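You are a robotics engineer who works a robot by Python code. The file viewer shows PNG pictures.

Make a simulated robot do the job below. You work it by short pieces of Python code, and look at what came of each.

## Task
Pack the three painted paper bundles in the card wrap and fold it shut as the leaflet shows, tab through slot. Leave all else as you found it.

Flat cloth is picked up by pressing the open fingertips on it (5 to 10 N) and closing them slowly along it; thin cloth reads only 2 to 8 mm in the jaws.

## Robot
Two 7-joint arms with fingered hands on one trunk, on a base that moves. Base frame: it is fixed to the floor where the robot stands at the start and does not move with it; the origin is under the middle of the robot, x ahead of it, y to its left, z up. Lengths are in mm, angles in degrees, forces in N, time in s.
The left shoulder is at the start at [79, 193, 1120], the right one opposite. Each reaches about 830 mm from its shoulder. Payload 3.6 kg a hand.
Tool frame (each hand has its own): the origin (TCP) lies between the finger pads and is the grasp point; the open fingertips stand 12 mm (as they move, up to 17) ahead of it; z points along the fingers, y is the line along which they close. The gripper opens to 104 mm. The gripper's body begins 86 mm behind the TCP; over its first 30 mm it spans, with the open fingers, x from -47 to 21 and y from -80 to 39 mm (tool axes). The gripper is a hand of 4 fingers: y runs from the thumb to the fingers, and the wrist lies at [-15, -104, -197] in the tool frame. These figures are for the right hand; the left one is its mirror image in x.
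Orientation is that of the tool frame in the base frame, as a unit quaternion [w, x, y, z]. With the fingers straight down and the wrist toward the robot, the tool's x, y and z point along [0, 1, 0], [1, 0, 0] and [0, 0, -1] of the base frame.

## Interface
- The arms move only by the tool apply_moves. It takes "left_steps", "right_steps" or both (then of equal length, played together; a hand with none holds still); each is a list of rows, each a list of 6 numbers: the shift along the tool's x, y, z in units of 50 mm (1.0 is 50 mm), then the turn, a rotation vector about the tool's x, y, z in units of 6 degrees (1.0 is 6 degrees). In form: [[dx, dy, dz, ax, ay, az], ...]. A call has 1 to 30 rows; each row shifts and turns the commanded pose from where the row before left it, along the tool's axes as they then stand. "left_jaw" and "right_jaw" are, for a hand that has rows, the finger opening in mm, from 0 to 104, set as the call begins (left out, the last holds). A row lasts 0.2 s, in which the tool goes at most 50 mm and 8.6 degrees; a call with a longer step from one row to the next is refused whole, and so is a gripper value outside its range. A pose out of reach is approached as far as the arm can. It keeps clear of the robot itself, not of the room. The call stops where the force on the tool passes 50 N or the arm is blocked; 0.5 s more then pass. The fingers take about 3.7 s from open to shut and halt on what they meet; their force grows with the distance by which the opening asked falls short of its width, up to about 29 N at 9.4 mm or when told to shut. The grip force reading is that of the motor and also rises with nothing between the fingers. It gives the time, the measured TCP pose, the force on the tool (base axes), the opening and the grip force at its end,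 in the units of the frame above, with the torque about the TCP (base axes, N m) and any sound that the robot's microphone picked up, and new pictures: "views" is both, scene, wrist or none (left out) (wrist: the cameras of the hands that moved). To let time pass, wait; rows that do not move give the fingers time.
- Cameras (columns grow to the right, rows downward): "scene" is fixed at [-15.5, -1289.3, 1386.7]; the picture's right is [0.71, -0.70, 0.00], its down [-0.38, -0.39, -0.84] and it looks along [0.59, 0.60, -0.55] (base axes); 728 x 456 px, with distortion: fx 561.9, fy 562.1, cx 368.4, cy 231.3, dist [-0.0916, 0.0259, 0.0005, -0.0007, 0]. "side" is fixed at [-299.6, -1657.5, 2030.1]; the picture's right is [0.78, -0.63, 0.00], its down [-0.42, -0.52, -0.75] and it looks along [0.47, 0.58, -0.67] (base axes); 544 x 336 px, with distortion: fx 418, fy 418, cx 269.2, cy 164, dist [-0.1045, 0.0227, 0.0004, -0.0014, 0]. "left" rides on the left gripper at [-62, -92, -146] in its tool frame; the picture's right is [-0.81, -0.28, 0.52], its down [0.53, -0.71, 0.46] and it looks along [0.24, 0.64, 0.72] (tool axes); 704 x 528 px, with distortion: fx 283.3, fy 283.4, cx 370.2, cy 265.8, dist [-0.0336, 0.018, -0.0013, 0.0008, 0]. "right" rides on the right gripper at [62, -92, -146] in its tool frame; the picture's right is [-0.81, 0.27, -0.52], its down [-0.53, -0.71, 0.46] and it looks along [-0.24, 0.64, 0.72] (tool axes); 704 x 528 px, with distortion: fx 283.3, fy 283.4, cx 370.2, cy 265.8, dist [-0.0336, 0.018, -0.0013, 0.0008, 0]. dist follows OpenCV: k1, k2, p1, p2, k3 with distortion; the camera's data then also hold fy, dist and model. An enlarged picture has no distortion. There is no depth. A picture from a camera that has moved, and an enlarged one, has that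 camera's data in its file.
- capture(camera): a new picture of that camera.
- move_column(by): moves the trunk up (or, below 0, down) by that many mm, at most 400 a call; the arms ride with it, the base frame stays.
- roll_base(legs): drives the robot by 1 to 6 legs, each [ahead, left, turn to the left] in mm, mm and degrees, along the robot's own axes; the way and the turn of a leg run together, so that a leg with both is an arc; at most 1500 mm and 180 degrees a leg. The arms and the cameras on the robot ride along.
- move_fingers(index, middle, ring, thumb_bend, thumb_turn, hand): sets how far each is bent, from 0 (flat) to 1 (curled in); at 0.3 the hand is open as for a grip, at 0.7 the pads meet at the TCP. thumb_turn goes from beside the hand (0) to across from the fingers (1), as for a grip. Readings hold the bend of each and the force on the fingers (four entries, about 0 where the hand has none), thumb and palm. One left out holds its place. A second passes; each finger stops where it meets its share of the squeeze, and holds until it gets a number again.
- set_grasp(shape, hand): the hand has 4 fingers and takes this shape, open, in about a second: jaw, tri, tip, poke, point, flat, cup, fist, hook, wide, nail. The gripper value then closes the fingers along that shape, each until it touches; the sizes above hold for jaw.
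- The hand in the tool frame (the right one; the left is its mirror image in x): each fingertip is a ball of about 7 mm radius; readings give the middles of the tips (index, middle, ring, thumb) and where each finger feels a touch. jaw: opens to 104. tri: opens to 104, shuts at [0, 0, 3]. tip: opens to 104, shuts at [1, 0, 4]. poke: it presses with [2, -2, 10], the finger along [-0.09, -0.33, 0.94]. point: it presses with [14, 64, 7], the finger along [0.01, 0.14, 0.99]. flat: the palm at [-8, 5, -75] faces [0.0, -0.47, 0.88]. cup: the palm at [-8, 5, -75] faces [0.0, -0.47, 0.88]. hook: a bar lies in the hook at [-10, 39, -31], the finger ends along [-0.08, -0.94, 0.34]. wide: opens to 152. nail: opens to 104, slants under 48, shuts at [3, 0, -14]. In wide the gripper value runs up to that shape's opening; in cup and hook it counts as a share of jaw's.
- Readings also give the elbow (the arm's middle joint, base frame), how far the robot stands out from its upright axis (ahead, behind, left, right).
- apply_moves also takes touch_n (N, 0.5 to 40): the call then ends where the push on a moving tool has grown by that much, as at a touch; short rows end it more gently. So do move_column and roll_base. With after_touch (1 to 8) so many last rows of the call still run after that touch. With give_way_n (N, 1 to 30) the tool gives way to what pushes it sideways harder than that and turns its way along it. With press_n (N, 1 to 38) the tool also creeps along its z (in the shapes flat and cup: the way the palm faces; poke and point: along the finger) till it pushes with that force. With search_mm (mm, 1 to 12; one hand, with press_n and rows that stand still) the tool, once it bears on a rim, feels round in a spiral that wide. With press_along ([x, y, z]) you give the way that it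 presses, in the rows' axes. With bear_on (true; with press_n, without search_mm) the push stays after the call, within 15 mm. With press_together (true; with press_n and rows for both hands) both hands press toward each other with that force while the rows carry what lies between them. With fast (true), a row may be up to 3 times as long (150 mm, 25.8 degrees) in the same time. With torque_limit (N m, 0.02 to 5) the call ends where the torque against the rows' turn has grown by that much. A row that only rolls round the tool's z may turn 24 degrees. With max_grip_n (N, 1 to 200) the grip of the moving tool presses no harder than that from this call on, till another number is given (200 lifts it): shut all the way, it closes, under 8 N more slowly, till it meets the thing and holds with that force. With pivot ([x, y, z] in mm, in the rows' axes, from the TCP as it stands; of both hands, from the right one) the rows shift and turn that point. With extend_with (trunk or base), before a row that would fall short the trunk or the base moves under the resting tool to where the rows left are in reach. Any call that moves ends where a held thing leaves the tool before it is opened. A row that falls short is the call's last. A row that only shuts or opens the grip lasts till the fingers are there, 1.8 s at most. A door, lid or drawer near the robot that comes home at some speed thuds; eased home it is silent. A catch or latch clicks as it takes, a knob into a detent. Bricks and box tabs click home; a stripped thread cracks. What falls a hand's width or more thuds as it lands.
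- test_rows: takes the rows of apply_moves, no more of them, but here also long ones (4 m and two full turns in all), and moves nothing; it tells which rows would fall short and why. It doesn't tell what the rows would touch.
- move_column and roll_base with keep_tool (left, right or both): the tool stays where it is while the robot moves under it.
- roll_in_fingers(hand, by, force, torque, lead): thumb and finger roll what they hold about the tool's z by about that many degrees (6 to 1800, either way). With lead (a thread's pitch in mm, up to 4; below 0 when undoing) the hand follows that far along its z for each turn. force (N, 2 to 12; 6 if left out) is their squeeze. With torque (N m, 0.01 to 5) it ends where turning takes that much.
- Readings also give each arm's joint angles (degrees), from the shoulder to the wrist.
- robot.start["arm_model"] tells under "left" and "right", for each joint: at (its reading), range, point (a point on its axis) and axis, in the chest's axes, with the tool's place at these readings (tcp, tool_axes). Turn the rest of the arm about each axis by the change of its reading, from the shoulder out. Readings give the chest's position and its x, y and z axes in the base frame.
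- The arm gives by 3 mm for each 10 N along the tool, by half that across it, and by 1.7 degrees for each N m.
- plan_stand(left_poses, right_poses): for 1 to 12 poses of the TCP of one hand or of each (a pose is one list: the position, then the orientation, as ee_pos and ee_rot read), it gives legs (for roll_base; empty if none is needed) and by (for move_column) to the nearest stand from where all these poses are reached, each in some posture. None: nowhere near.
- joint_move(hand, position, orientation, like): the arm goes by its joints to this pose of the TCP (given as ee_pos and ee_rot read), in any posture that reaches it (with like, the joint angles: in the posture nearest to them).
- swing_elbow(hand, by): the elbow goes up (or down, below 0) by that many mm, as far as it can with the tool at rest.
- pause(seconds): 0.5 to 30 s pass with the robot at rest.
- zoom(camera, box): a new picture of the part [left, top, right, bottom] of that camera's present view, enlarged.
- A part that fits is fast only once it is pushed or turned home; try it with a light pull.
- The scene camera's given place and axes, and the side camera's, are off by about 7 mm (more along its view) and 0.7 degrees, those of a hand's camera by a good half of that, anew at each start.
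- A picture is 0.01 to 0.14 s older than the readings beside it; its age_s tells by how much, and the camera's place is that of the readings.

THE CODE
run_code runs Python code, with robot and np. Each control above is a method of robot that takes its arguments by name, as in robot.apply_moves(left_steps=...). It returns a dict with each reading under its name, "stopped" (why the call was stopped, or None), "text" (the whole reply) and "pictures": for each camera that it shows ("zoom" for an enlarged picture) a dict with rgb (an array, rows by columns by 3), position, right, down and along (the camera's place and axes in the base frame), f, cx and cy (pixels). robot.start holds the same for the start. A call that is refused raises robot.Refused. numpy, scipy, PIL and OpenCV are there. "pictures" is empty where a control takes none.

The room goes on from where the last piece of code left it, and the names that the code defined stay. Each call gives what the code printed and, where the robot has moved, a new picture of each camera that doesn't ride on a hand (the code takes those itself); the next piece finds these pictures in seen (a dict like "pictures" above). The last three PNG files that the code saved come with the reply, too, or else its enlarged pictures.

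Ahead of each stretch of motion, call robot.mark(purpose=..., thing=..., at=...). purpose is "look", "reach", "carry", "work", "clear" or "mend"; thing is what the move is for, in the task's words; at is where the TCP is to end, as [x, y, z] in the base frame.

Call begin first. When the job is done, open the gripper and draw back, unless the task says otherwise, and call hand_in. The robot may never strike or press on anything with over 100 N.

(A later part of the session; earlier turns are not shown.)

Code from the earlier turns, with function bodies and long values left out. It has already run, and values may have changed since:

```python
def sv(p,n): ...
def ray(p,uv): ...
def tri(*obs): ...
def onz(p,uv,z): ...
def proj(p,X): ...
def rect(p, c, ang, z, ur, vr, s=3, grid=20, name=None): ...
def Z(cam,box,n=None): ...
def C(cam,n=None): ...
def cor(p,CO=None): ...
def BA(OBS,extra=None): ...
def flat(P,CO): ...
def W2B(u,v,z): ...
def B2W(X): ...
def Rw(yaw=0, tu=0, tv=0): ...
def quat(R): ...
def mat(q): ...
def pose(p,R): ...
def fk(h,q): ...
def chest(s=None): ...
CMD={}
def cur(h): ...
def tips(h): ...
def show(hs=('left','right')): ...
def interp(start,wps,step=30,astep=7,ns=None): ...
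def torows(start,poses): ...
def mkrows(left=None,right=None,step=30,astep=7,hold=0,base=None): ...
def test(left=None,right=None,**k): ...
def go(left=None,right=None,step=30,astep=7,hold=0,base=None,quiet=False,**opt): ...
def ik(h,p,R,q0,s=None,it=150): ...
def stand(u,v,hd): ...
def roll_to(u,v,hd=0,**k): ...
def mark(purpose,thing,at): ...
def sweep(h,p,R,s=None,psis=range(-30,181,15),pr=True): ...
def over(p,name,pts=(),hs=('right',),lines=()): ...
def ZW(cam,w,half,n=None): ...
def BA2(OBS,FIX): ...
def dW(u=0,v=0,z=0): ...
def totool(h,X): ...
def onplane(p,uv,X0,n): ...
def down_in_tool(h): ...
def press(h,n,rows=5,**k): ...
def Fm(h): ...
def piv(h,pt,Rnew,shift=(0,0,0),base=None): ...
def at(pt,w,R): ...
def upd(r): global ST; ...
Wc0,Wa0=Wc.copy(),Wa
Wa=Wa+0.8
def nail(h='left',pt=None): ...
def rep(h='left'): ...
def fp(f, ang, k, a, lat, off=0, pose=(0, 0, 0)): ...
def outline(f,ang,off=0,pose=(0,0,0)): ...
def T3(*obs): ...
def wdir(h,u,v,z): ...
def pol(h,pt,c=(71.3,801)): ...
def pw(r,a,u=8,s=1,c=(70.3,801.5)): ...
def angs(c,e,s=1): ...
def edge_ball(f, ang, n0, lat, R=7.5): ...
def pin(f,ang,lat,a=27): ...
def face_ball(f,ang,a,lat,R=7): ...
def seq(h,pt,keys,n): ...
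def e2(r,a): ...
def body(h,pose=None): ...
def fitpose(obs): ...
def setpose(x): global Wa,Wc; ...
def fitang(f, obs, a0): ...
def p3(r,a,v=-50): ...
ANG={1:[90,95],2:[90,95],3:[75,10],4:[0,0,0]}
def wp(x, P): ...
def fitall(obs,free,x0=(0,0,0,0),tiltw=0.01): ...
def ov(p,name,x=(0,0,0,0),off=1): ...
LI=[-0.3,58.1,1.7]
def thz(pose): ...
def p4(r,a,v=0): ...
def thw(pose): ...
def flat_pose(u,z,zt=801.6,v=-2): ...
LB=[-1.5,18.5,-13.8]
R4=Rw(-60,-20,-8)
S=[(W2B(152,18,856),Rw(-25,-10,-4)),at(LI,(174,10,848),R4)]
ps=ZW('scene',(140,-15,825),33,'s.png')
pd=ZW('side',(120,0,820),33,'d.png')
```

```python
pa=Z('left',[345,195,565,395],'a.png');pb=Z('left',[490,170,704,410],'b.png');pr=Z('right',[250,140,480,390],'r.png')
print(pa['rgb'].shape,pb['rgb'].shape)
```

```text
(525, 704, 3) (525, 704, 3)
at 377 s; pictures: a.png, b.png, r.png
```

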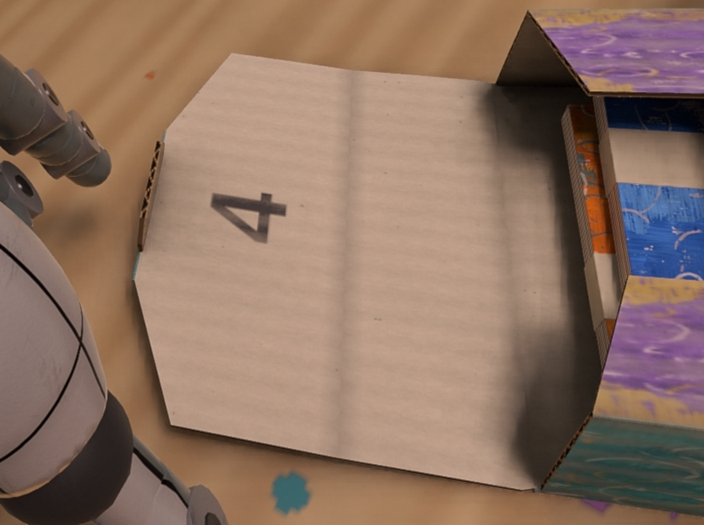

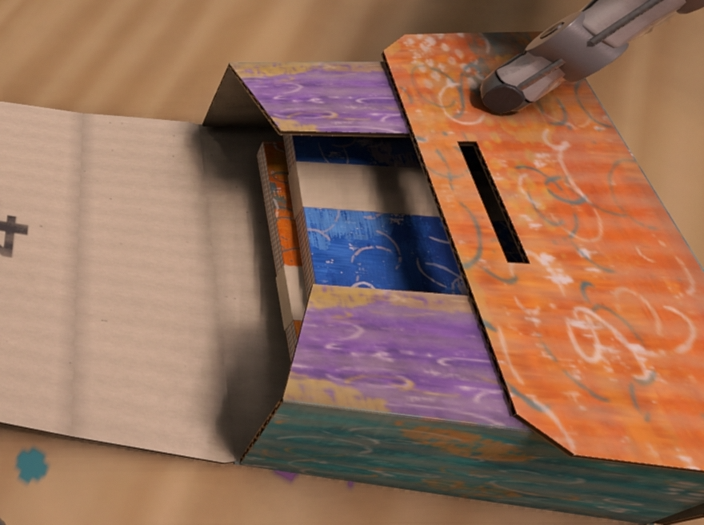

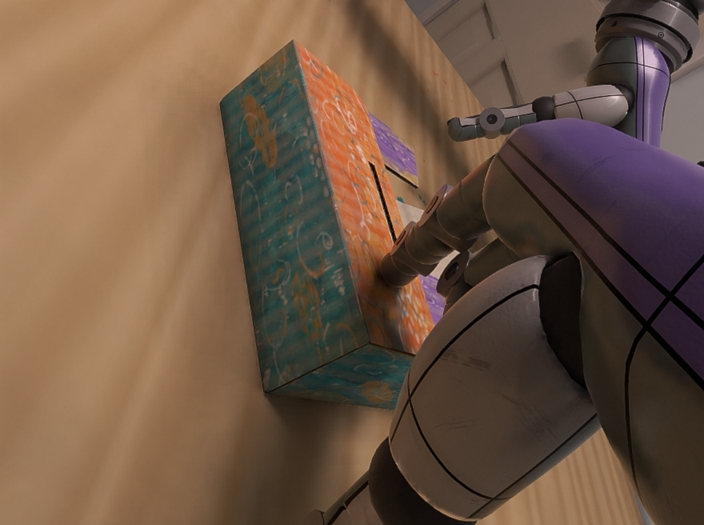

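```python
ANG[4]=[7,3,88]
obs=[(pa,(233,53),4,(1,45.3,-70.7,0)),(pa,(171,425),4,(1,45.3,70.7,0)),(pa,(168,129),4,(1,63.5,-30.5,0)),(pa,(136,279),4,(1,63.5,30.5,0)),(pa,(531,489),4,(0,0,70.7,0)),(pa,(494,84),4,(0,0,-70.7,0)),
(pa,(160,142),4,(2,13,-15,0.8)),(pa,(145,219),4,(2,13,15,0.8)),
(pa,(529,10),2,(1,0,48,1)),(pa,(592,415),1,(1,0,48,1)),(pa,(590,93),2,(1,34,36.3,1.6)),(pa,(629,276),1,(1,34,36.3,1.6)),
(pb,(458,142),3,(1,39.4,-21.2,1.6)),(pb,(476,141),3,(1,34.7,-21.2,1.6)),(pb,(508,262),3,(1,39.4,21.2,1.6)),(pb,(529,263),3,(1,34.7,21.2,1.6)),(pb,(385,51),3,(1,49.5,-62.7,1.6)),(pb,(516,414),3,(1,49.5,62.7,1.6)),(pb,(574,454),3,(1,41.5,70.7,1.6)),
(ps,(574,333),4,(1,45.3,-70.7,0)),(ps,(470,242),4,(1,63.5,-30.5,0)),(ps,(408,177),4,(2,13,-15,0)),
(pd,(380,201),4,(1,45.3,-70.7,0)),(pd,(201,117),4,(1,45.3,70.7,0)),
(pr,(220,103),3,(0,0,70.7,1.6)),(pr,(266,392),3,(0,0,-70.7,1.6))]
x=fitall(obs,[(4,0),(4,1),(4,2),(1,0),(1,1),(2,0),(2,1),(3,0),(3,1)],tiltw=2)
print(T3((pa,(168,129)),(ps,(470,242))),T3((pa,(161,142)),(ps,(408,177))),T3((pa,(233,53)),(ps,(574,333))))
ov(pa,'a.png',x,0);ov(pb,'b.png',x,1.6)
```

```text
pose [ 0.4  1.4 -0.1  0.2] {1: [97.0, 84.0], 2: [103.0, 77.0], 3: [91.0, 91.0], 4: [3.0, 11.0, 92.0]} 
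res [-0.2  0.7 -0.3  0.1 -0.3 -0.5 -0.8  0.7  0.9  1.2 -0.6 -0.3  0.5 -1.  -0.3 -0.8  0.3 -0.1  0.4 -0.1  0.1  0.   0.  -0.  -0.2 -0.2  0.2  0.1 -0.2  0.   0.2
  0.  -0.4 -0.1  0.   0.1  0.3  0.4  0.2  0.2  0.4  0.2 -0.1  0.2  0.2  0.4  0.7  0.3  0.1 -0.2 -0.4  0.3  0.4]
(array([159.6, -28.7, 818.3]), [0.1, 0.1]) (array([157.6, -13.2, 830.4]), [0.2, 0.2]) (array([141.7, -69.6, 814.8]), [0.2, 0.2])
at 377 s; pictures: a.png, b.png
```

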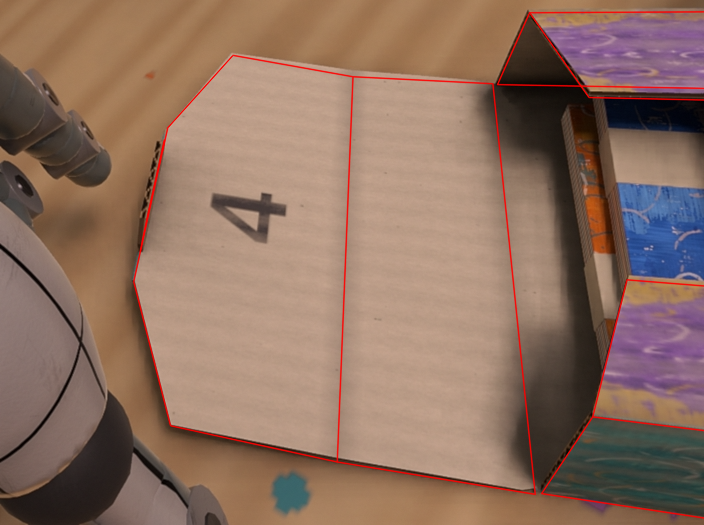

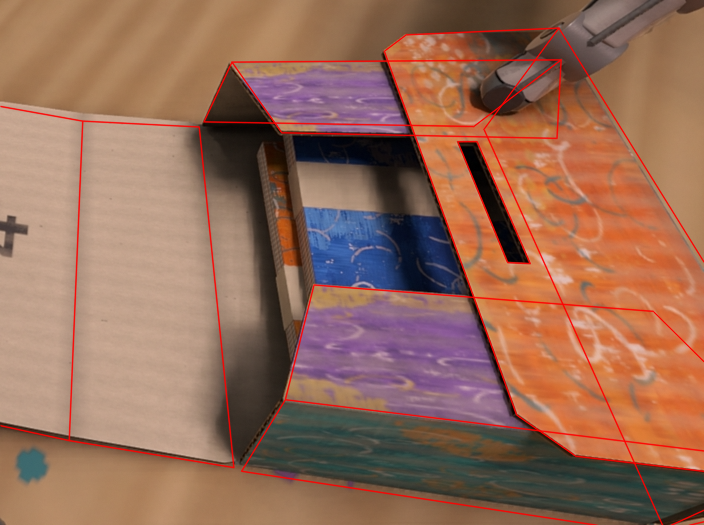

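```python
setpose(x)
LI=[-1,59,2.6]
def cball(ang,s,v=8):
    c=fp(4,ang,1,63.5,v,1.6);a=np.radians(22)
    return c+7*np.array([np.cos(a),0,-np.sin(a)])-s*np.array([np.sin(a),0,np.cos(a)])
R4=lambda tv:Rw(-60,-22,tv)
S=[at(LI,(175,8,825),R4(-8))+(14,),at(LI,(171,8,811),R4(-8))+(7,),at(LI,(164.5,8,810),R4(-8))+(3.5,)]
pts=[(cball((12,10,0),4),-9),(cball((22,13,0),4.5),-10),(cball((33,16,0),5.5),-12),(cball((45,18,0),7),-14),(face_ball(4,(58,18,0),56,8),-16),(face_ball(4,(70,18,0),55,8),-17),(face_ball(4,(82,18,0),55,8),-18)]
for w,tv in pts: print(w.round(1));S.append(at(LI,w,R4(tv))+(9,))
mark('work','card wrap flap 4',S[-1][0])
r=go(S,None,step=9,hold=1)
rep('left');show(('right',))
ANG[4]=[82,18,90]
pz=C('left');ov(pz,'l.png');pr=Z('right',[250,110,520,390],'r.png');pd=ZW('side',(50,0,850),40,'d.png')
```

```text
[161.2   8.  827.5]
[152.    8.  847.9]
[137.3   8.  867. ]
[117.8   8.  882.4]
[ 97.    8.  894.7]
[ 76.5   8.  901.6]
[ 55.1   8.  905. ]
t 383.4 stopped: None {}
left W [ 29.5  58.6 901. ] F [ 1.  -1.   0.1] w 89.9 gf 0.1 ff [0.7, 0.0, 0.1, 0.0, 0.1, 0.0] q [ 94.  54. -65. 106.  94. -51.  13.] elb [ -49.  478. 1034.]
tips [[50.0, 12.6, 902.3], [0.8, 111.2, 894.1]] nail [  0.7 103.6 887.6] 
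tool tips [-1.8, 50.2, 3.9] [0.2, -60.3, 2.3] touch [[-4.9, 46.7, 6.2], None, None, None] [[45.0, 13.8, 901.4]] 
FL [ 1.02 -1.02  0.1 ] FR [-2.08 -1.22 11.4 ]
t 383.4 stopped: None {}
right W [-52.6 -84.6 843.2] F [-2.1 -1.2 11.4] w 91.1 gf 0.1 ff [11.5, 0.0, 0.0, 0.0, 0.1, 0.0] q [ 67.  51. -43. 114.  83. -53. -46.] elb [-433. -281.  958.]
at 384 s; pictures: scene, side, l.png, r.png, d.png
```

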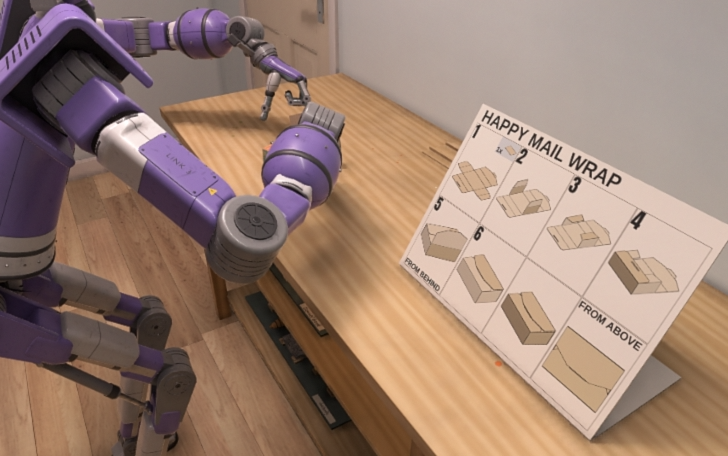

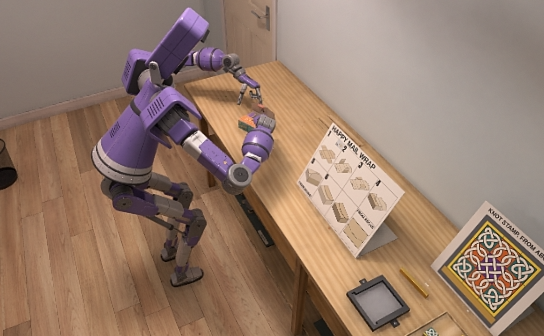

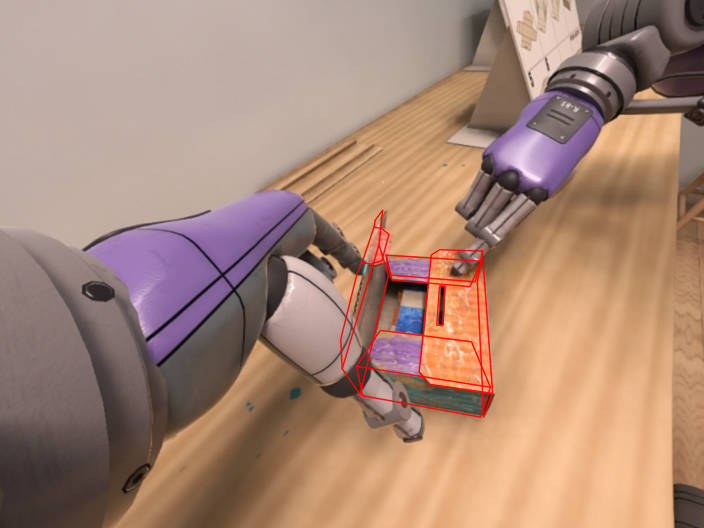

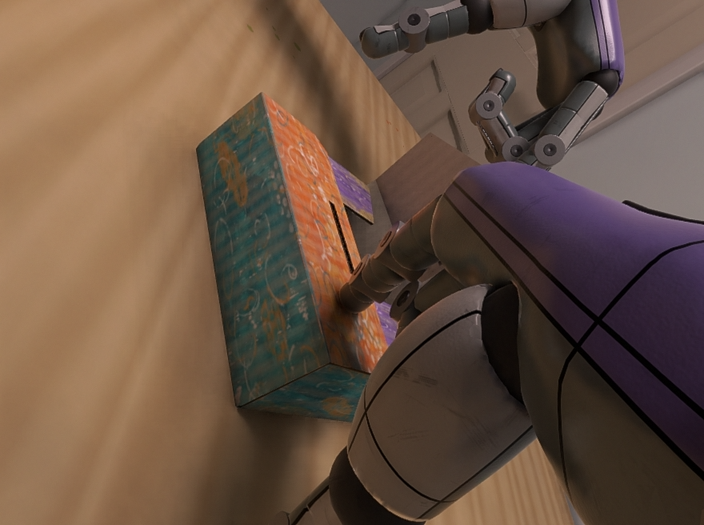

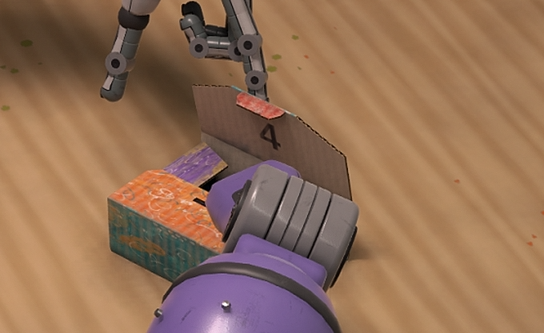

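```python
pa=Z('left',[300,195,520,420],'a.png')
ANG[4]=[71,38,90];ov(pa,'b.png');ov(pd,'d.png')
```

```text
at 386 s; pictures: a.png, b.png, d.png
```

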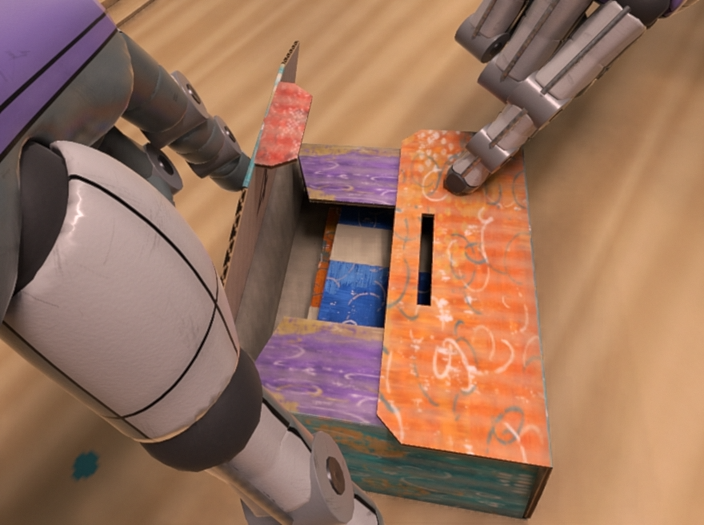

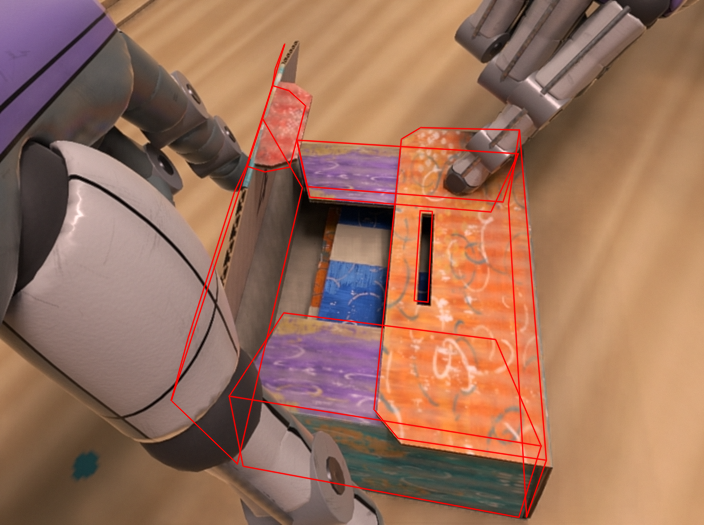

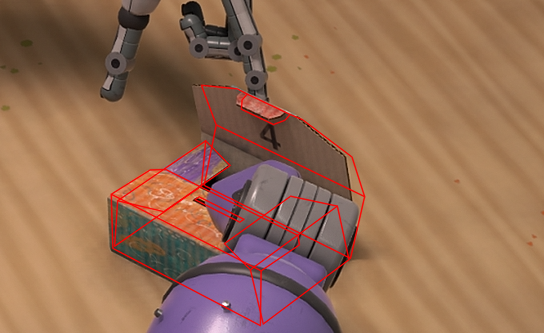

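```python
LI=[-1.8,50.2,3.9]
S=[]
for ph in (18,28,38,48,57,65,71):
    s=(ph-9)/62
    S.append(at(LI,face_ball(4,(90,ph,0),52-5.5*s,12,R=6),R4(-18-2*s)))
mark('work','card wrap flap 4',S[-1][0])
r=go(S,None,step=5,hold=2,touch_n=5)
rep('left');show(('right',))
ANG[4]=[90,71,90]
pa=ZW('left',(-5,0,852),65,'a.png');pr=ZW('right',(-12,10,852),45,'r.png');pd=ZW('side',(0,0,850),28,'d.png')
```

```text
t 389.9 stopped: None {}
left W [-11.   58.4 869.9] F [-0.2  0.1  1.7] w 91.3 gf 0.1 ff [1.9, 0.0, 0.1, 0.0, 0.0, 0.0] q [ 87.  57. -66. 115.  87. -42.  17.] elb [ -63.  494. 1018.]
tips [[11.1, 14.0, 872.7], [-39.8, 110.6, 860.2]] nail [-39.8 102.6 854.1] 
tool tips [0.5, 49.6, 3.7] [0.2, -60.3, 2.3] touch [[0.4, 48.3, 9.9], None, None, None] [[8.1, 13.1, 867.2]] 
FL [ 0.58 -0.9   1.68] FR [-0.75 -0.2  11.13]
t 389.9 stopped: None {}
right W [-52.6 -84.6 843.2] F [-0.2 -0.5 11.4] w 91.1 gf 0.1 ff [11.3, 0.1, 0.0, 0.0, 0.0, 0.1] q [ 67.  51. -43. 114.  83. -53. -46.] elb [-433. -281.  958.]
at 391 s; pictures: scene, side, a.png, r.png, d.png
```

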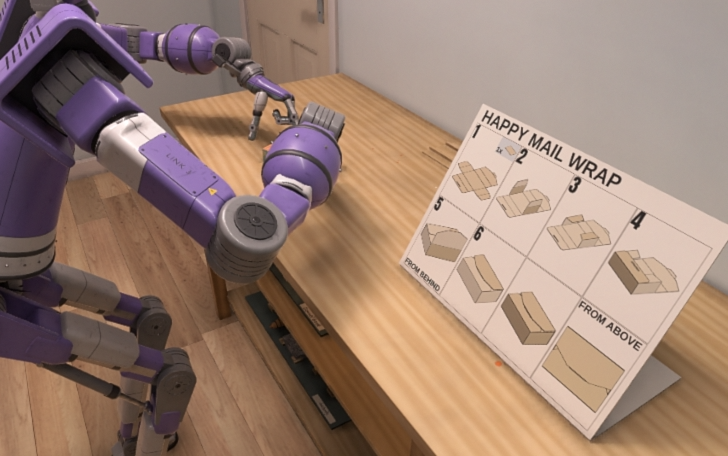

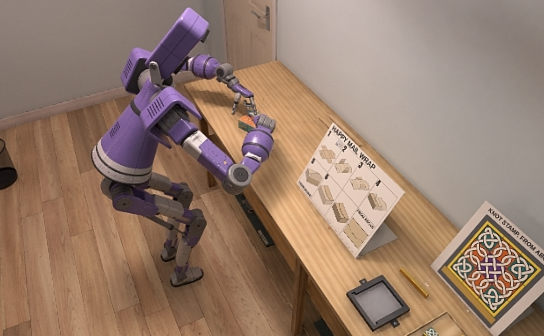

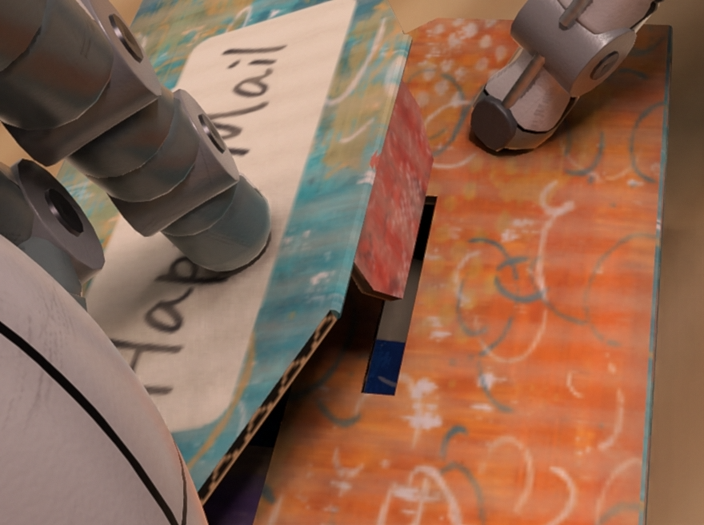

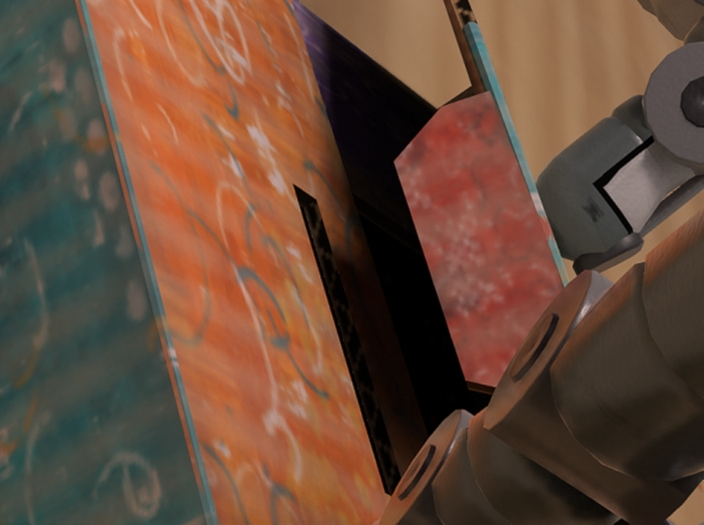

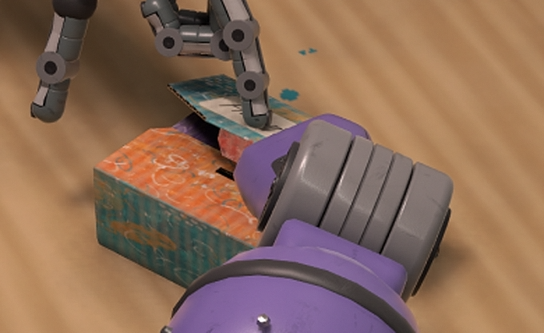

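```python
for n,a,b in [('tab+15',(402,298),(394,162)),('tab-15',(433,156),(466,381)),('slot near+',(395,395),(293,184)),('slot far+',(362,392),(316,200)),('tab mid+',(374,290),(440,107)),('tab root+',(356,264),(490,91))]:
    print(n,T3((pa,a),(pr,b)))
```

```text
tab+15 (array([-16.1,  16.1, 862. ]), [0.4, 0.4])
tab-15 (array([-15.7, -14.1, 861.9]), [0.3, 0.3])
slot near+ (array([-15.4,  22.3, 848.7]), [0.4, 0.4])
slot far+ (array([-10.7,  22.3, 848.7]), [0.4, 0.4])
tab mid+ (array([-13.5,  21.1, 868.3]), [0.4, 0.4])
tab root+ (array([-11.3,  21.2, 873.4]), [0.8, 0.8])
at 391 s; pictures: none, as the robot has not moved
```

```python
p,R=cur('left')
mark('work','card wrap tab through slot',p+dW(1.2,0,-6.8))
r=go([(p+dW(1.2,0,-6.8),R)],None,step=1.8,hold=2)
rep('left');show(('right',))
pa=ZW('left',(-12,3,852),45,'a.png');pr=ZW('right',(-12,10,852),40,'r.png')
```

```text
t 392.6 stopped: None {}
left W [-11.   60.1 862.1] F [-0.2 -0.6  2.6] w 90.7 gf 0.2 ff [1.8, 0.0, 0.0, 0.0, 0.0, 0.0] q [ 86.  57. -67. 114.  87. -42.  16.] elb [ -65.  492. 1016.]
tips [[8.7, 15.2, 864.7], [-39.6, 112.3, 852.3]] nail [-39.7 104.3 846.3] 
tool tips [-1.3, 48.8, 4.9] [0.2, -60.3, 2.3] touch [[0.8, 46.8, 9.7], None, None, None] [[7.7, 16.1, 859.2]] 
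FL [-0.11 -0.37  1.8 ] FR [-0.71  0.42 11.37]
t 392.6 stopped: None {}
right W [-52.5 -84.5 843.2] F [-0.2 -0.3 10.2] w 91.1 gf 0.1 ff [11.1, 0.1, 0.0, 0.1, 0.0, 0.0] q [ 67.  51. -43. 114.  83. -53. -46.] elb [-433. -281.  958.]
at 393 s; pictures: scene, side, a.png, r.png
```

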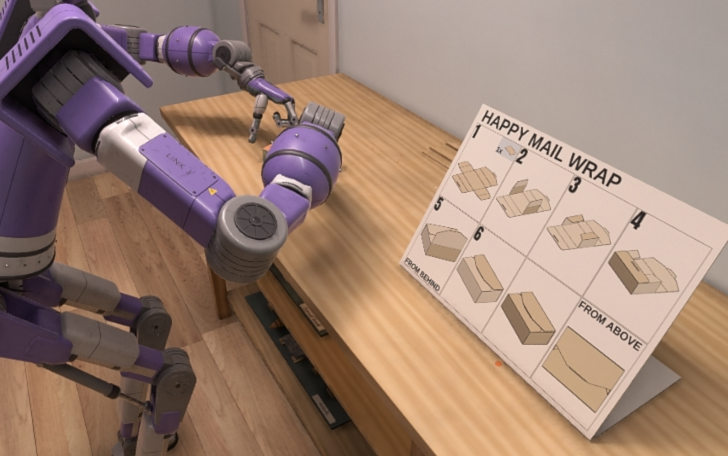

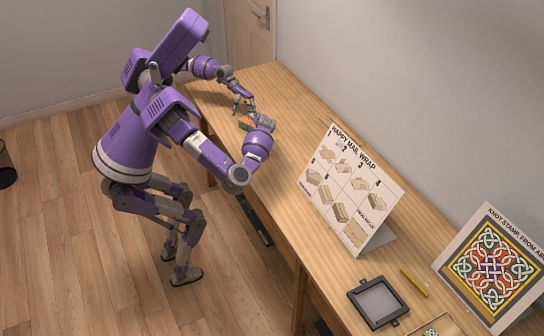

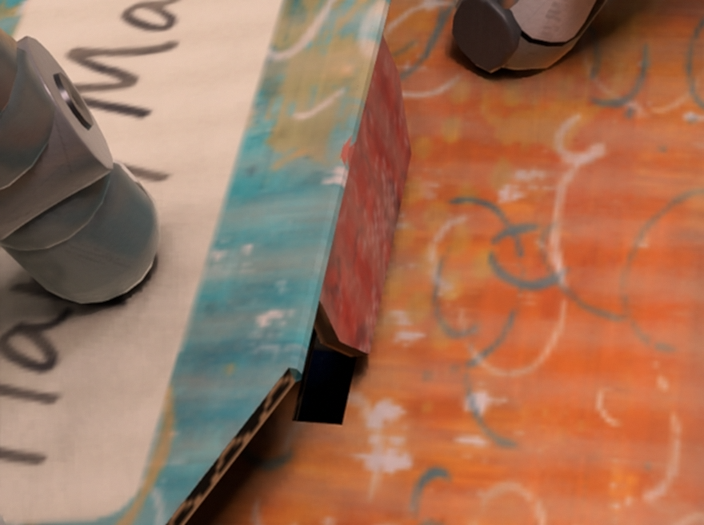

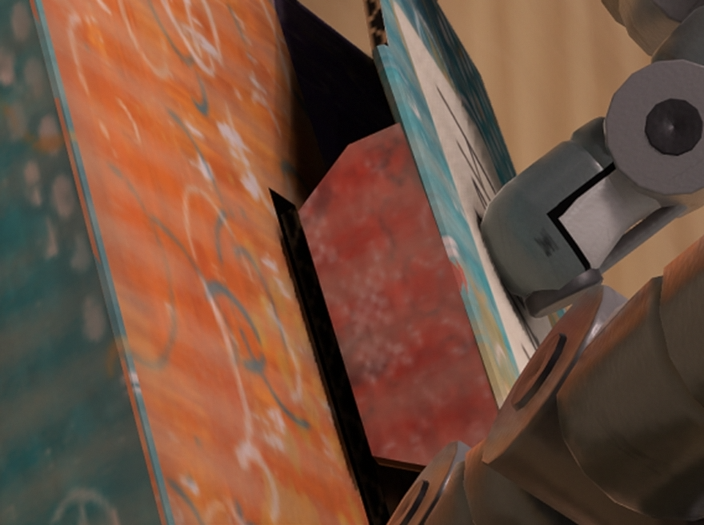

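```python
for n,a,b in [('tab+15',(368,353),(299,212)),('tab-15',(411,152),(372,455)),('slot near+',(342,425),(270,187))]:
    print(n,T3((pa,a),(pr,b)))
```

```text
tab+15 (array([-16.1,  15. , 850.8]), [0.5, 0.5])
tab-15 (array([-15.9, -15. , 850.7]), [0.5, 0.5])
slot near+ (array([-14.4,  21.5, 847.5]), [0.4, 0.4])
at 393 s; pictures: none, as the robot has not moved
```

```python
p,R=cur('left')
r=go([(p+dW(4.5,-1.5,-0.8),R)],None,step=1.3,hold=2)
rep('left');show(('right',))
pa=ZW('left',(-12,3,852),45,'a.png');pr=ZW('right',(-12,10,852),40,'r.png')
```

```text
t 396.7 stopped: None {}
left W [ -4.8  57.5 863. ] F [-1.   1.3  0.5] w 89.9 gf 0.1 ff [1.8, 0.1, 0.0, 0.0, 0.1, 0.1] q [ 87.  56. -66. 113.  88. -42.  15.] elb [ -64.  491. 1015.]
tips [[15.2, 14.5, 864.0], [-33.5, 109.7, 853.3]] nail [-33.6 101.7 847.2] 
tool tips [0.2, 47.1, 5.6] [0.2, -60.3, 2.3] touch [[3.5, 48.4, 10.3], None, None, None] [[16.8, 13.0, 858.5]] 
FL [-0.46 -0.16  1.7 ] FR [-0.52 -0.04 11.24]
t 396.7 stopped: None {}
right W [-52.5 -84.5 843.2] F [ 0.9 -0.2 11.3] w 91.1 gf 0.0 ff [11.0, 0.0, 0.0, 0.1, 0.0, 0.1] q [ 67.  51. -43. 114.  83. -53. -46.] elb [-433. -281.  958.]
at 398 s; pictures: scene, side, a.png, r.png
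```

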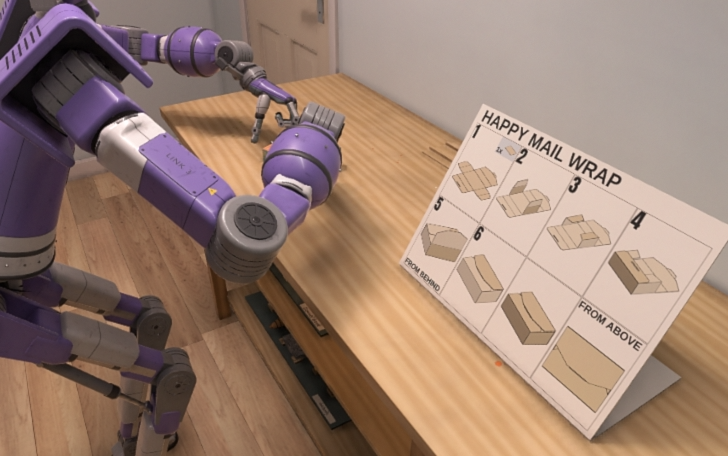

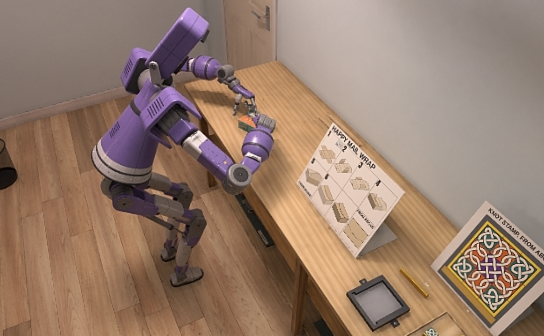

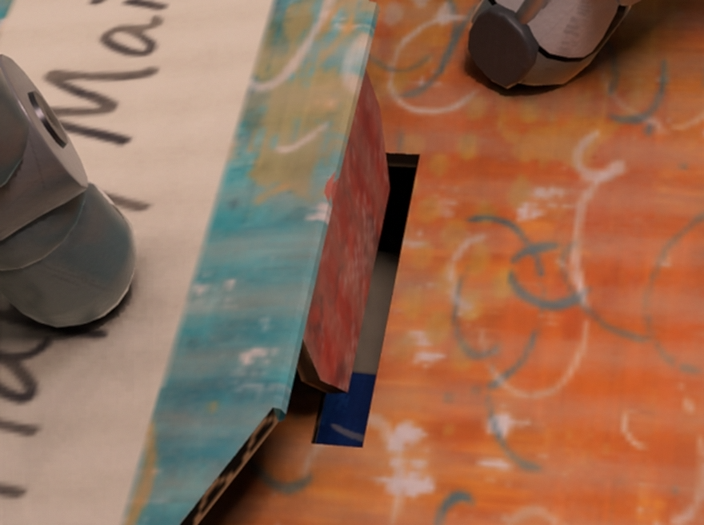

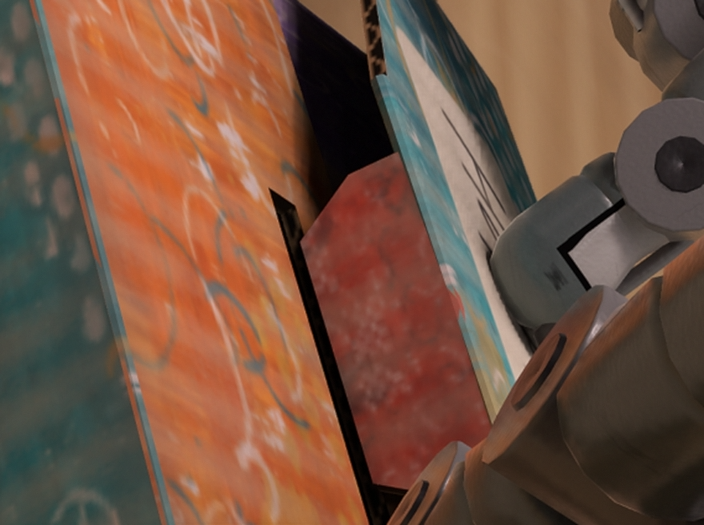

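```python
for n,a,b in [('tab+15',(348,390),(301,243)),('tab-15',(389,187),(374,483)),('slot near+',(363,447),(270,187)),('slot far+',(312,443),(296,206))]:
    print(n,T3((pa,a),(pr,b)))
print(B2W(cur('left')[0]),B2W(CMD['left'][0]))
```

```text
tab+15 (array([-13.1,  15.3, 847.3]), [0.9, 0.9])
tab-15 (array([-12.8, -14.7, 847.2]), [0.9, 0.9])
slot near+ (array([-15.5,  21.9, 846.8]), [0.9, 0.9])
slot far+ (array([-10.6,  22. , 846.7]), [0.9, 0.9])
[ -4.8  57.5 863. ] [ -6.5  58.6 861.3]
at 398 s; pictures: none, as the robot has not moved
```

```python
p,R=CMD['left']
S=[(p+dW(-1.2,0,-3),R),(p+dW(-3,0,-10),R)]
mark('work','card wrap tab through slot',S[-1][0])
r=go(S,None,step=1.5,hold=2,base=CMD,touch_n=6)
print([l for l in r['text'].split('\n') if 'sound' in l.lower() or 'click' in l.lower() or 'heard' in l.lower()])
rep('left');show(('right',))
pa=ZW('left',(0,3,850),75,'a.png');pr=ZW('right',(-12,10,852),50,'r.png');pd=ZW('side',(0,0,840),28,'d.png')
```

```text
t 400.2 stopped: None {'heard': 'click'}
left W [ -9.6  57.9 852.2] F [-1.7  0.4  6.1] w 90.0 gf 0.1 ff [5.4, 0.0, 0.1, 0.0, 0.0, 0.0] q [ 86.  56. -68. 113.  87. -40.  14.] elb [ -64.  491. 1015.]
['heard: click']
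tips [[11.4, 11.9, 856.4], [-38.2, 110.1, 841.9]] nail [-38.2 102.  835.9] 
tool tips [-1.3, 50.6, 3.8] [0.2, -60.3, 2.3] touch [[3.3, 56.2, 8.4], None, None, None] [[16.0, 7.1, 851.0]] 
FL [-0.36  1.14  5.12] FR [ 0.08  0.24 10.49]
t 400.2 stopped: None {'heard': 'click'}
right W [-52.7 -84.6 843.1] F [ 0.3  0.6 11.4] w 91.1 gf 0.0 ff [10.7, 0.0, 0.1, 0.0, 0.0, 0.0] q [ 67.  51. -43. 114.  83. -53. -46.] elb [-433. -281.  958.]
at 402 s; pictures: scene, side, a.png, r.png, d.png
```

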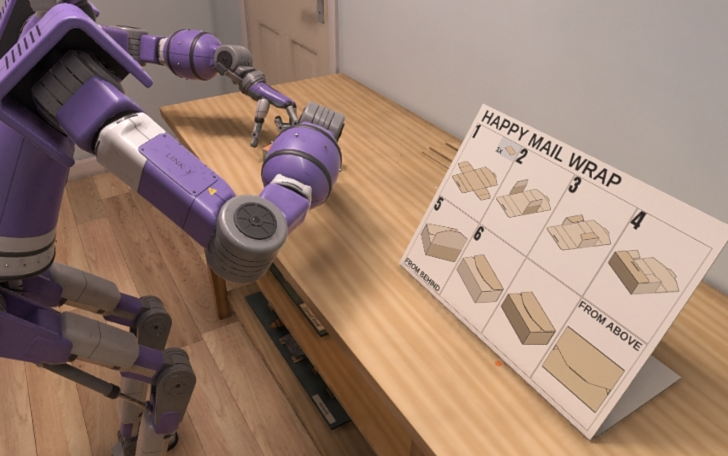

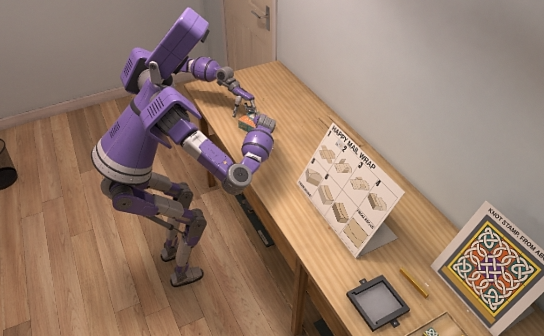

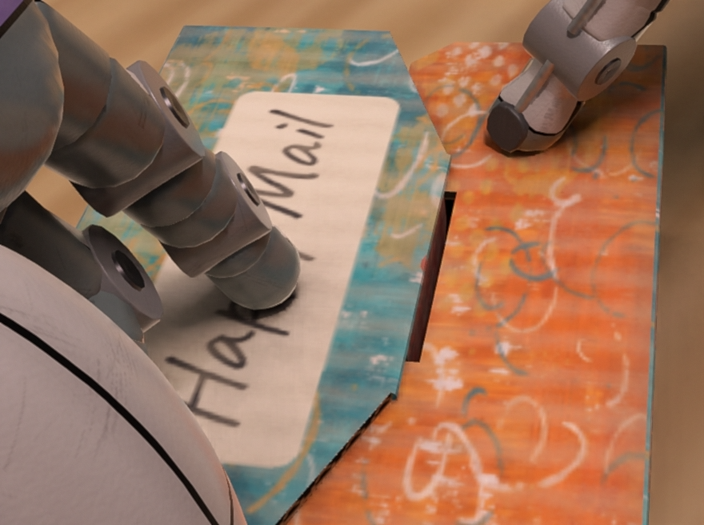

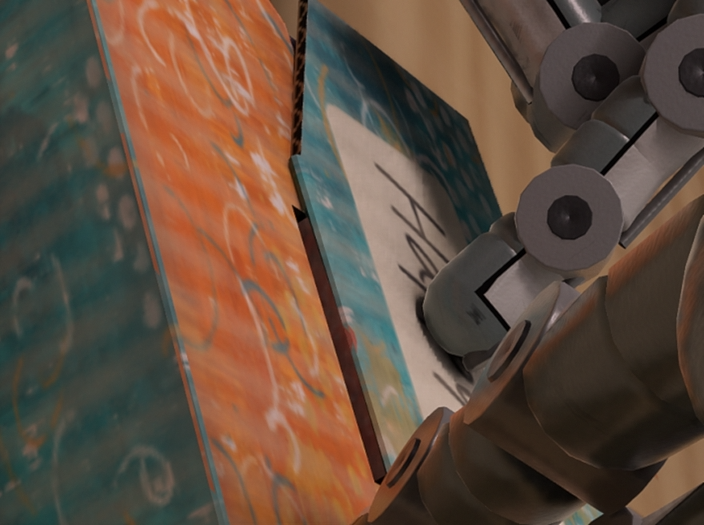

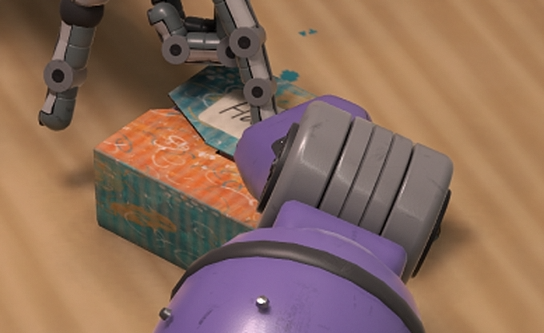

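```python
p,R=cur('left');q,Q=cur('right')
mark('clear','card wrap',p+dW(0,0,10))
r=go([(p+dW(0,0,10),R)],[(q+dW(0,0,11),Q)],step=1.8,hold=3)
print([l for l in r['text'].split('\n') if 'heard' in l.lower()])
rep('left');rep('right')
pa=ZW('left',(0,10,840),130,'a.png');pr=Z('right',[250,140,480,390],'r.png');pd=ZW('side',(0,0,840),28,'d.png')
```

```text
t 403.9 stopped: None {}
left W [ -9.1  56.7 860.7] F [-0.5 -0.1 -0.6] w 98.3 gf 0.1 ff [0.1, 0.0, 0.1, 0.0, 0.1, 0.0] q [ 87.  56. -68. 113.  87. -41.  16.] elb [ -62.  492. 1016.]
right W [-51.5 -86.7 847.9] F [-0.9 -0.1 -0.2] w 91.6 gf 0.1 ff [0.5, 0.0, 0.1, 0.0, 0.0, 0.0] q [ 69.  50. -43. 115.  82. -55. -44.] elb [-426. -283.  961.]
[]
tips [[17.1, 4.9, 866.3], [-37.8, 108.9, 851.2]] nail [-37.9 101.  845.1] 
tool tips [-0.2, 58.3, 1.9] [0.2, -60.3, 2.3] touch [] [] 
FL [ 0.12  0.26 -0.18] FR [-0.45  0.11  0.6 ]
tips [[-27.7, -44.9, 854.0], [-79.6, -136.6, 833.4]] nail [ -73.9 -131.   827.4] 
tool tips [1.1, 48.2, 4.7] [0.2, -59.1, 1.3] touch [[2.4, 46.2, 10.9], None, None, None] [[-27.5, -45.6, 847.4]] 
FL [ 0.12  0.26 -0.18] FR [-0.45  0.11  0.6 ]
at 405 s; pictures: scene, side, a.png, r.png, d.png
```

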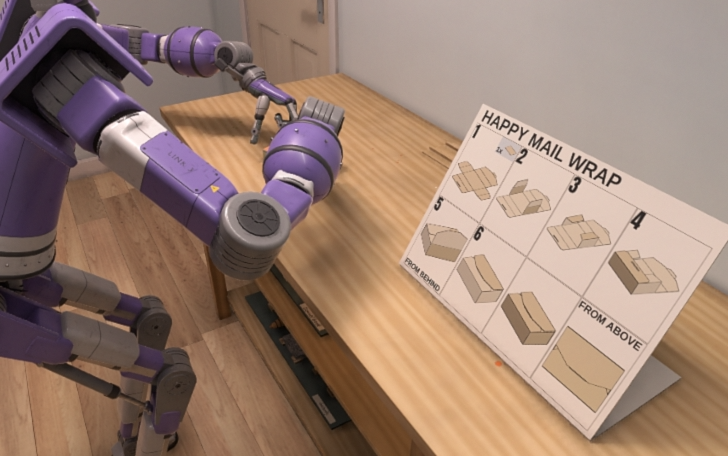

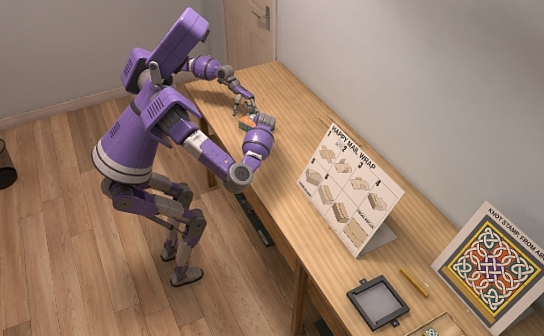

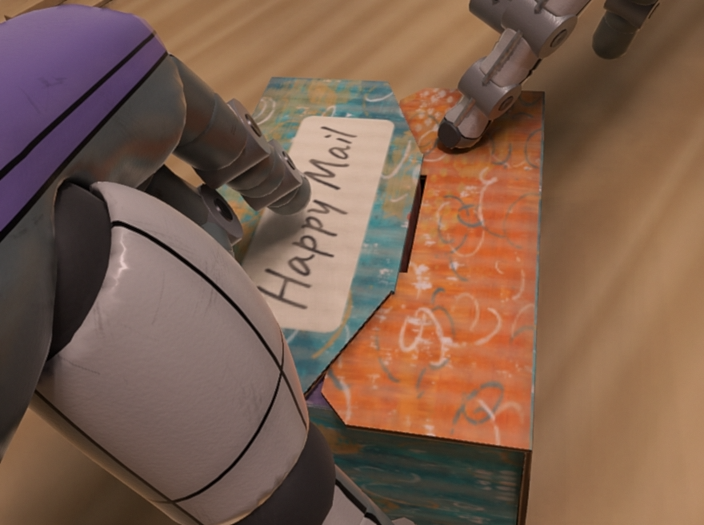

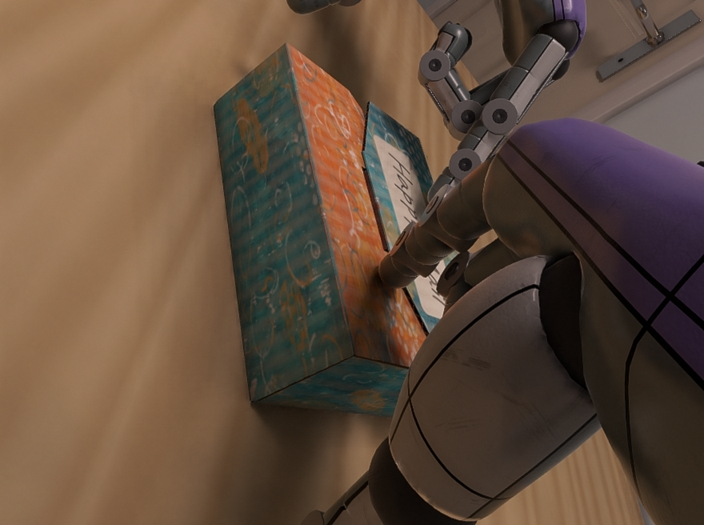

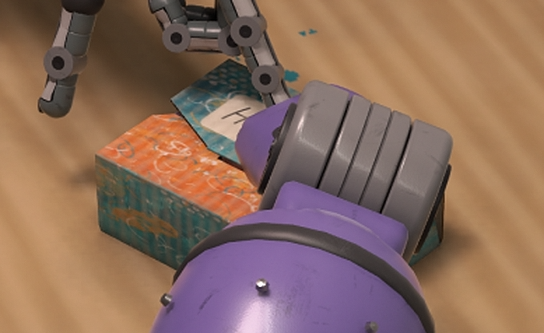

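```python
p,R=cur('left');q,Q=cur('right')
Lp=[(p+dW(0,4,22),R,8),(p+dW(-5,75,120),R)];Rp=[(q+dW(0,-2,22),Q,8),(q+dW(-15,-55,135),Q)]
test(Lp,Rp,step=25)
mark('clear','card wrap',Lp[-1][0])
r=go(Lp,Rp,step=25,hold=1)
print([l for l in r['text'].split('\n') if 'heard' in l.lower()])
pa=ZW('left',(0,0,830),100,'a.png');pr=ZW('right',(0,0,830),110,'r.png');pd=ZW('scene',(0,0,828),55,'d.png')
```

```text
9 rows: every row is in reach
left fingertips at the last pose, as now bent (base frame): [[663.0, -290.0, 986.0], [645.0, -220.0, 1017.0], [657.0, -205.0, 1016.0], [589.0, -199.0, 971.0]]
right fingertips at the last pose, as now bent (base frame): [[646.0, -468.0, 995.0], [619.0, -534.0, 1030.0], [629.0, -545.0, 1041.0], [609.0, -577.0, 969.0]]
t 409.6 stopped: None {}
left W [-12.6 133.6 979.4] F [ 0.1 -0.2 -0.2] w 98.3 gf 0.0 ff [0.0, 0.0, 0.0, 0.0, 0.0, 0.0] q [ 96.  72. -58. 122. 107. -52.  13.] elb [ -92.  551. 1080.]
right W [ -68.5 -141.   982.5] F [ 0.1 -0.   0.2] w 92.3 gf 0.0 ff [0.1, 0.1, 0.0, 0.0, 0.0, 0.0] q [ 82.  57. -33. 114.  98. -69. -43.] elb [-423. -310. 1017.]
[]
at 411 s; pictures: scene, side, a.png, r.png, d.png
```

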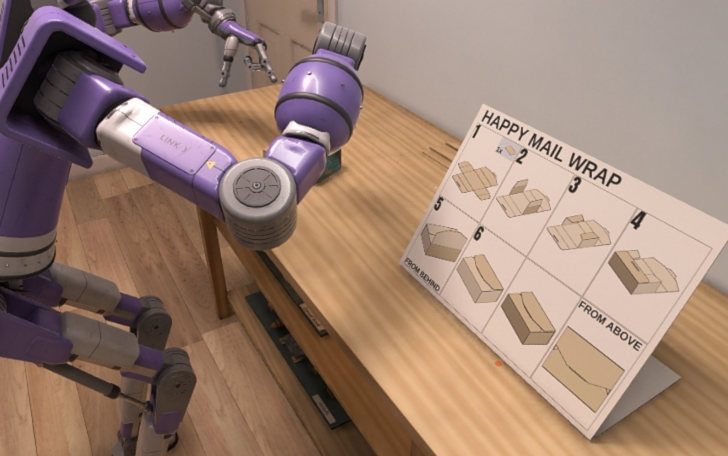

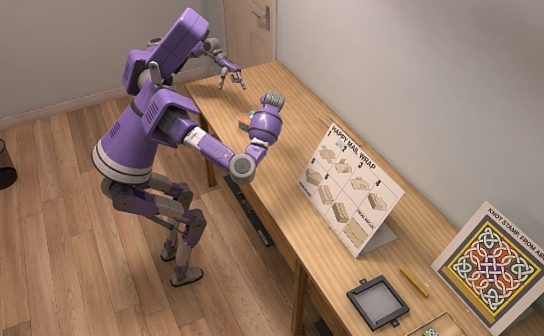

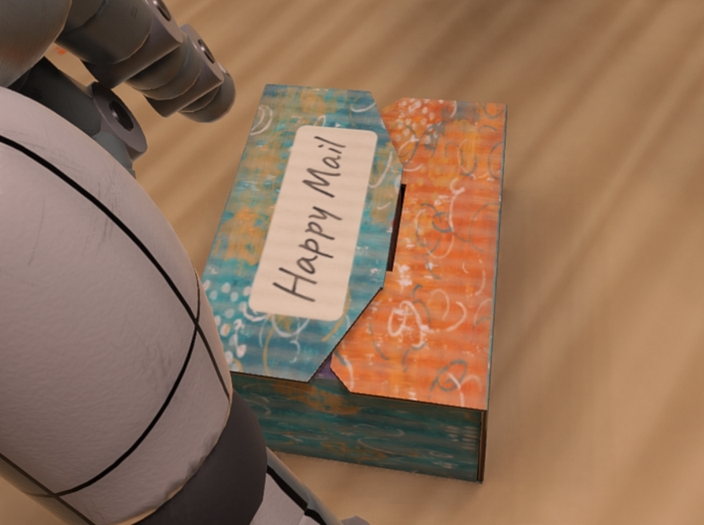

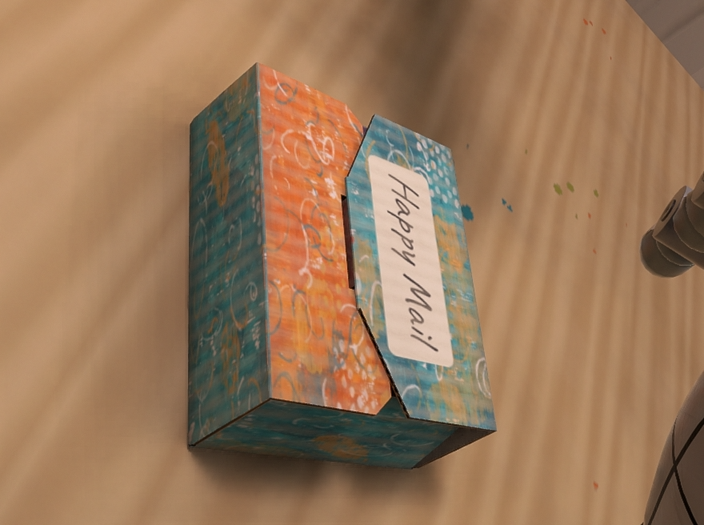

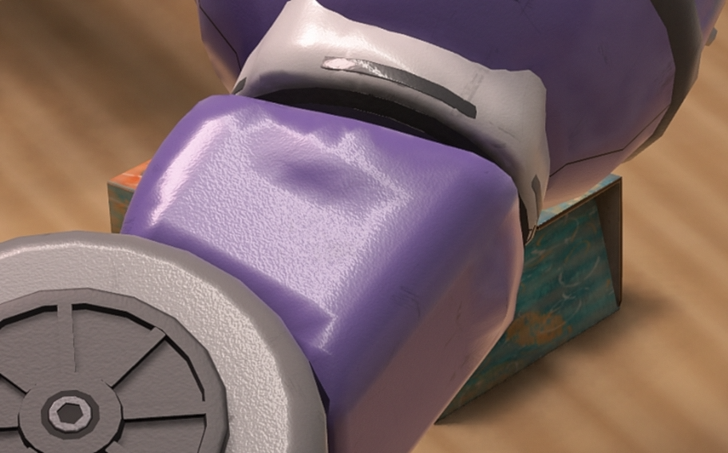

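```python
ANG[4]=[88,92,90];ANG[3]=[90,90]
obs=[(pr,(257,63),3,(1,0,70.7,1.2)),(pr,(271,398),3,(1,0,-70.7,1.2)),(pr,(189,445),3,(0,0,-70.7,1.6)),(pr,(496,431),4,(1,0,-70.7,1.2)),(pr,(451,149),4,(1,0,70.7,1.2)),(pr,(409,417),4,(1,45.3,-70.7,1.6)),(pr,(375,414),3,(1,41.5,-70.7,1.6)),(pr,(413,468),2,(0,0,48,1.6)),
(pa,(506,104),3,(1,0,-70.7,1.2)),(pa,(488,409),3,(1,0,70.7,1.2)),(pa,(266,84),4,(1,0,-70.7,1.2)),(pa,(307,381),4,(1,45.3,70.7,1.6)),(pa,(347,391),3,(1,41.5,70.7,1.6)),(pa,(483,482),3,(0,0,70.7,1.6)),
(pd,(621,177),4,(1,0,-70.7,1.2)),(pd,(618,308),2,(0,0,48,1.6))]
x=fitall(obs,[(4,0),(4,1),(3,0),(3,1)],tiltw=2)
s1=ZW('scene',(40,-68,825),20);s2=ZW('right',(40,-68,825),35)
for p_,n in((s1,'a.png'),(s2,'b.png')):
    over(p_,n,hs=(),lines=[[wp(x,fp(2,(t,80),0,a,48,0.8)) for a in(0,43.3)] for t in(90,100,110)])
pl=Z('scene',[400,95,728,445],'leaf.png')
print(W2B(x[0],x[1],0)[:2]-Wc0,Wa+x[2]-Wa0)
```

```text
pose [-3.7 -3.9 -0.2 -0.8] {1: [97.0, 84.0], 2: [103.0, 77.0], 3: [90.0, 92.0], 4: [87.0, 95.0, 90.0]} 
res [ 1.5 -0.2  1.  -0.6  0.   0.5  1.5 -0.9  1.4 -0.2  0.3 -0.1  0.2 -0.1  0.2  1.2  0.9 -0.2 -0.2  0.   0.8 -1.3  0.7  0.4  2.   0.2  0.3  1.  -0.  -0.3  0.4
  0.1 -1.5]
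[44.22289644 -6.65259302] 23.40813906798319
at 414 s; pictures: a.png, b.png, leaf.png
```

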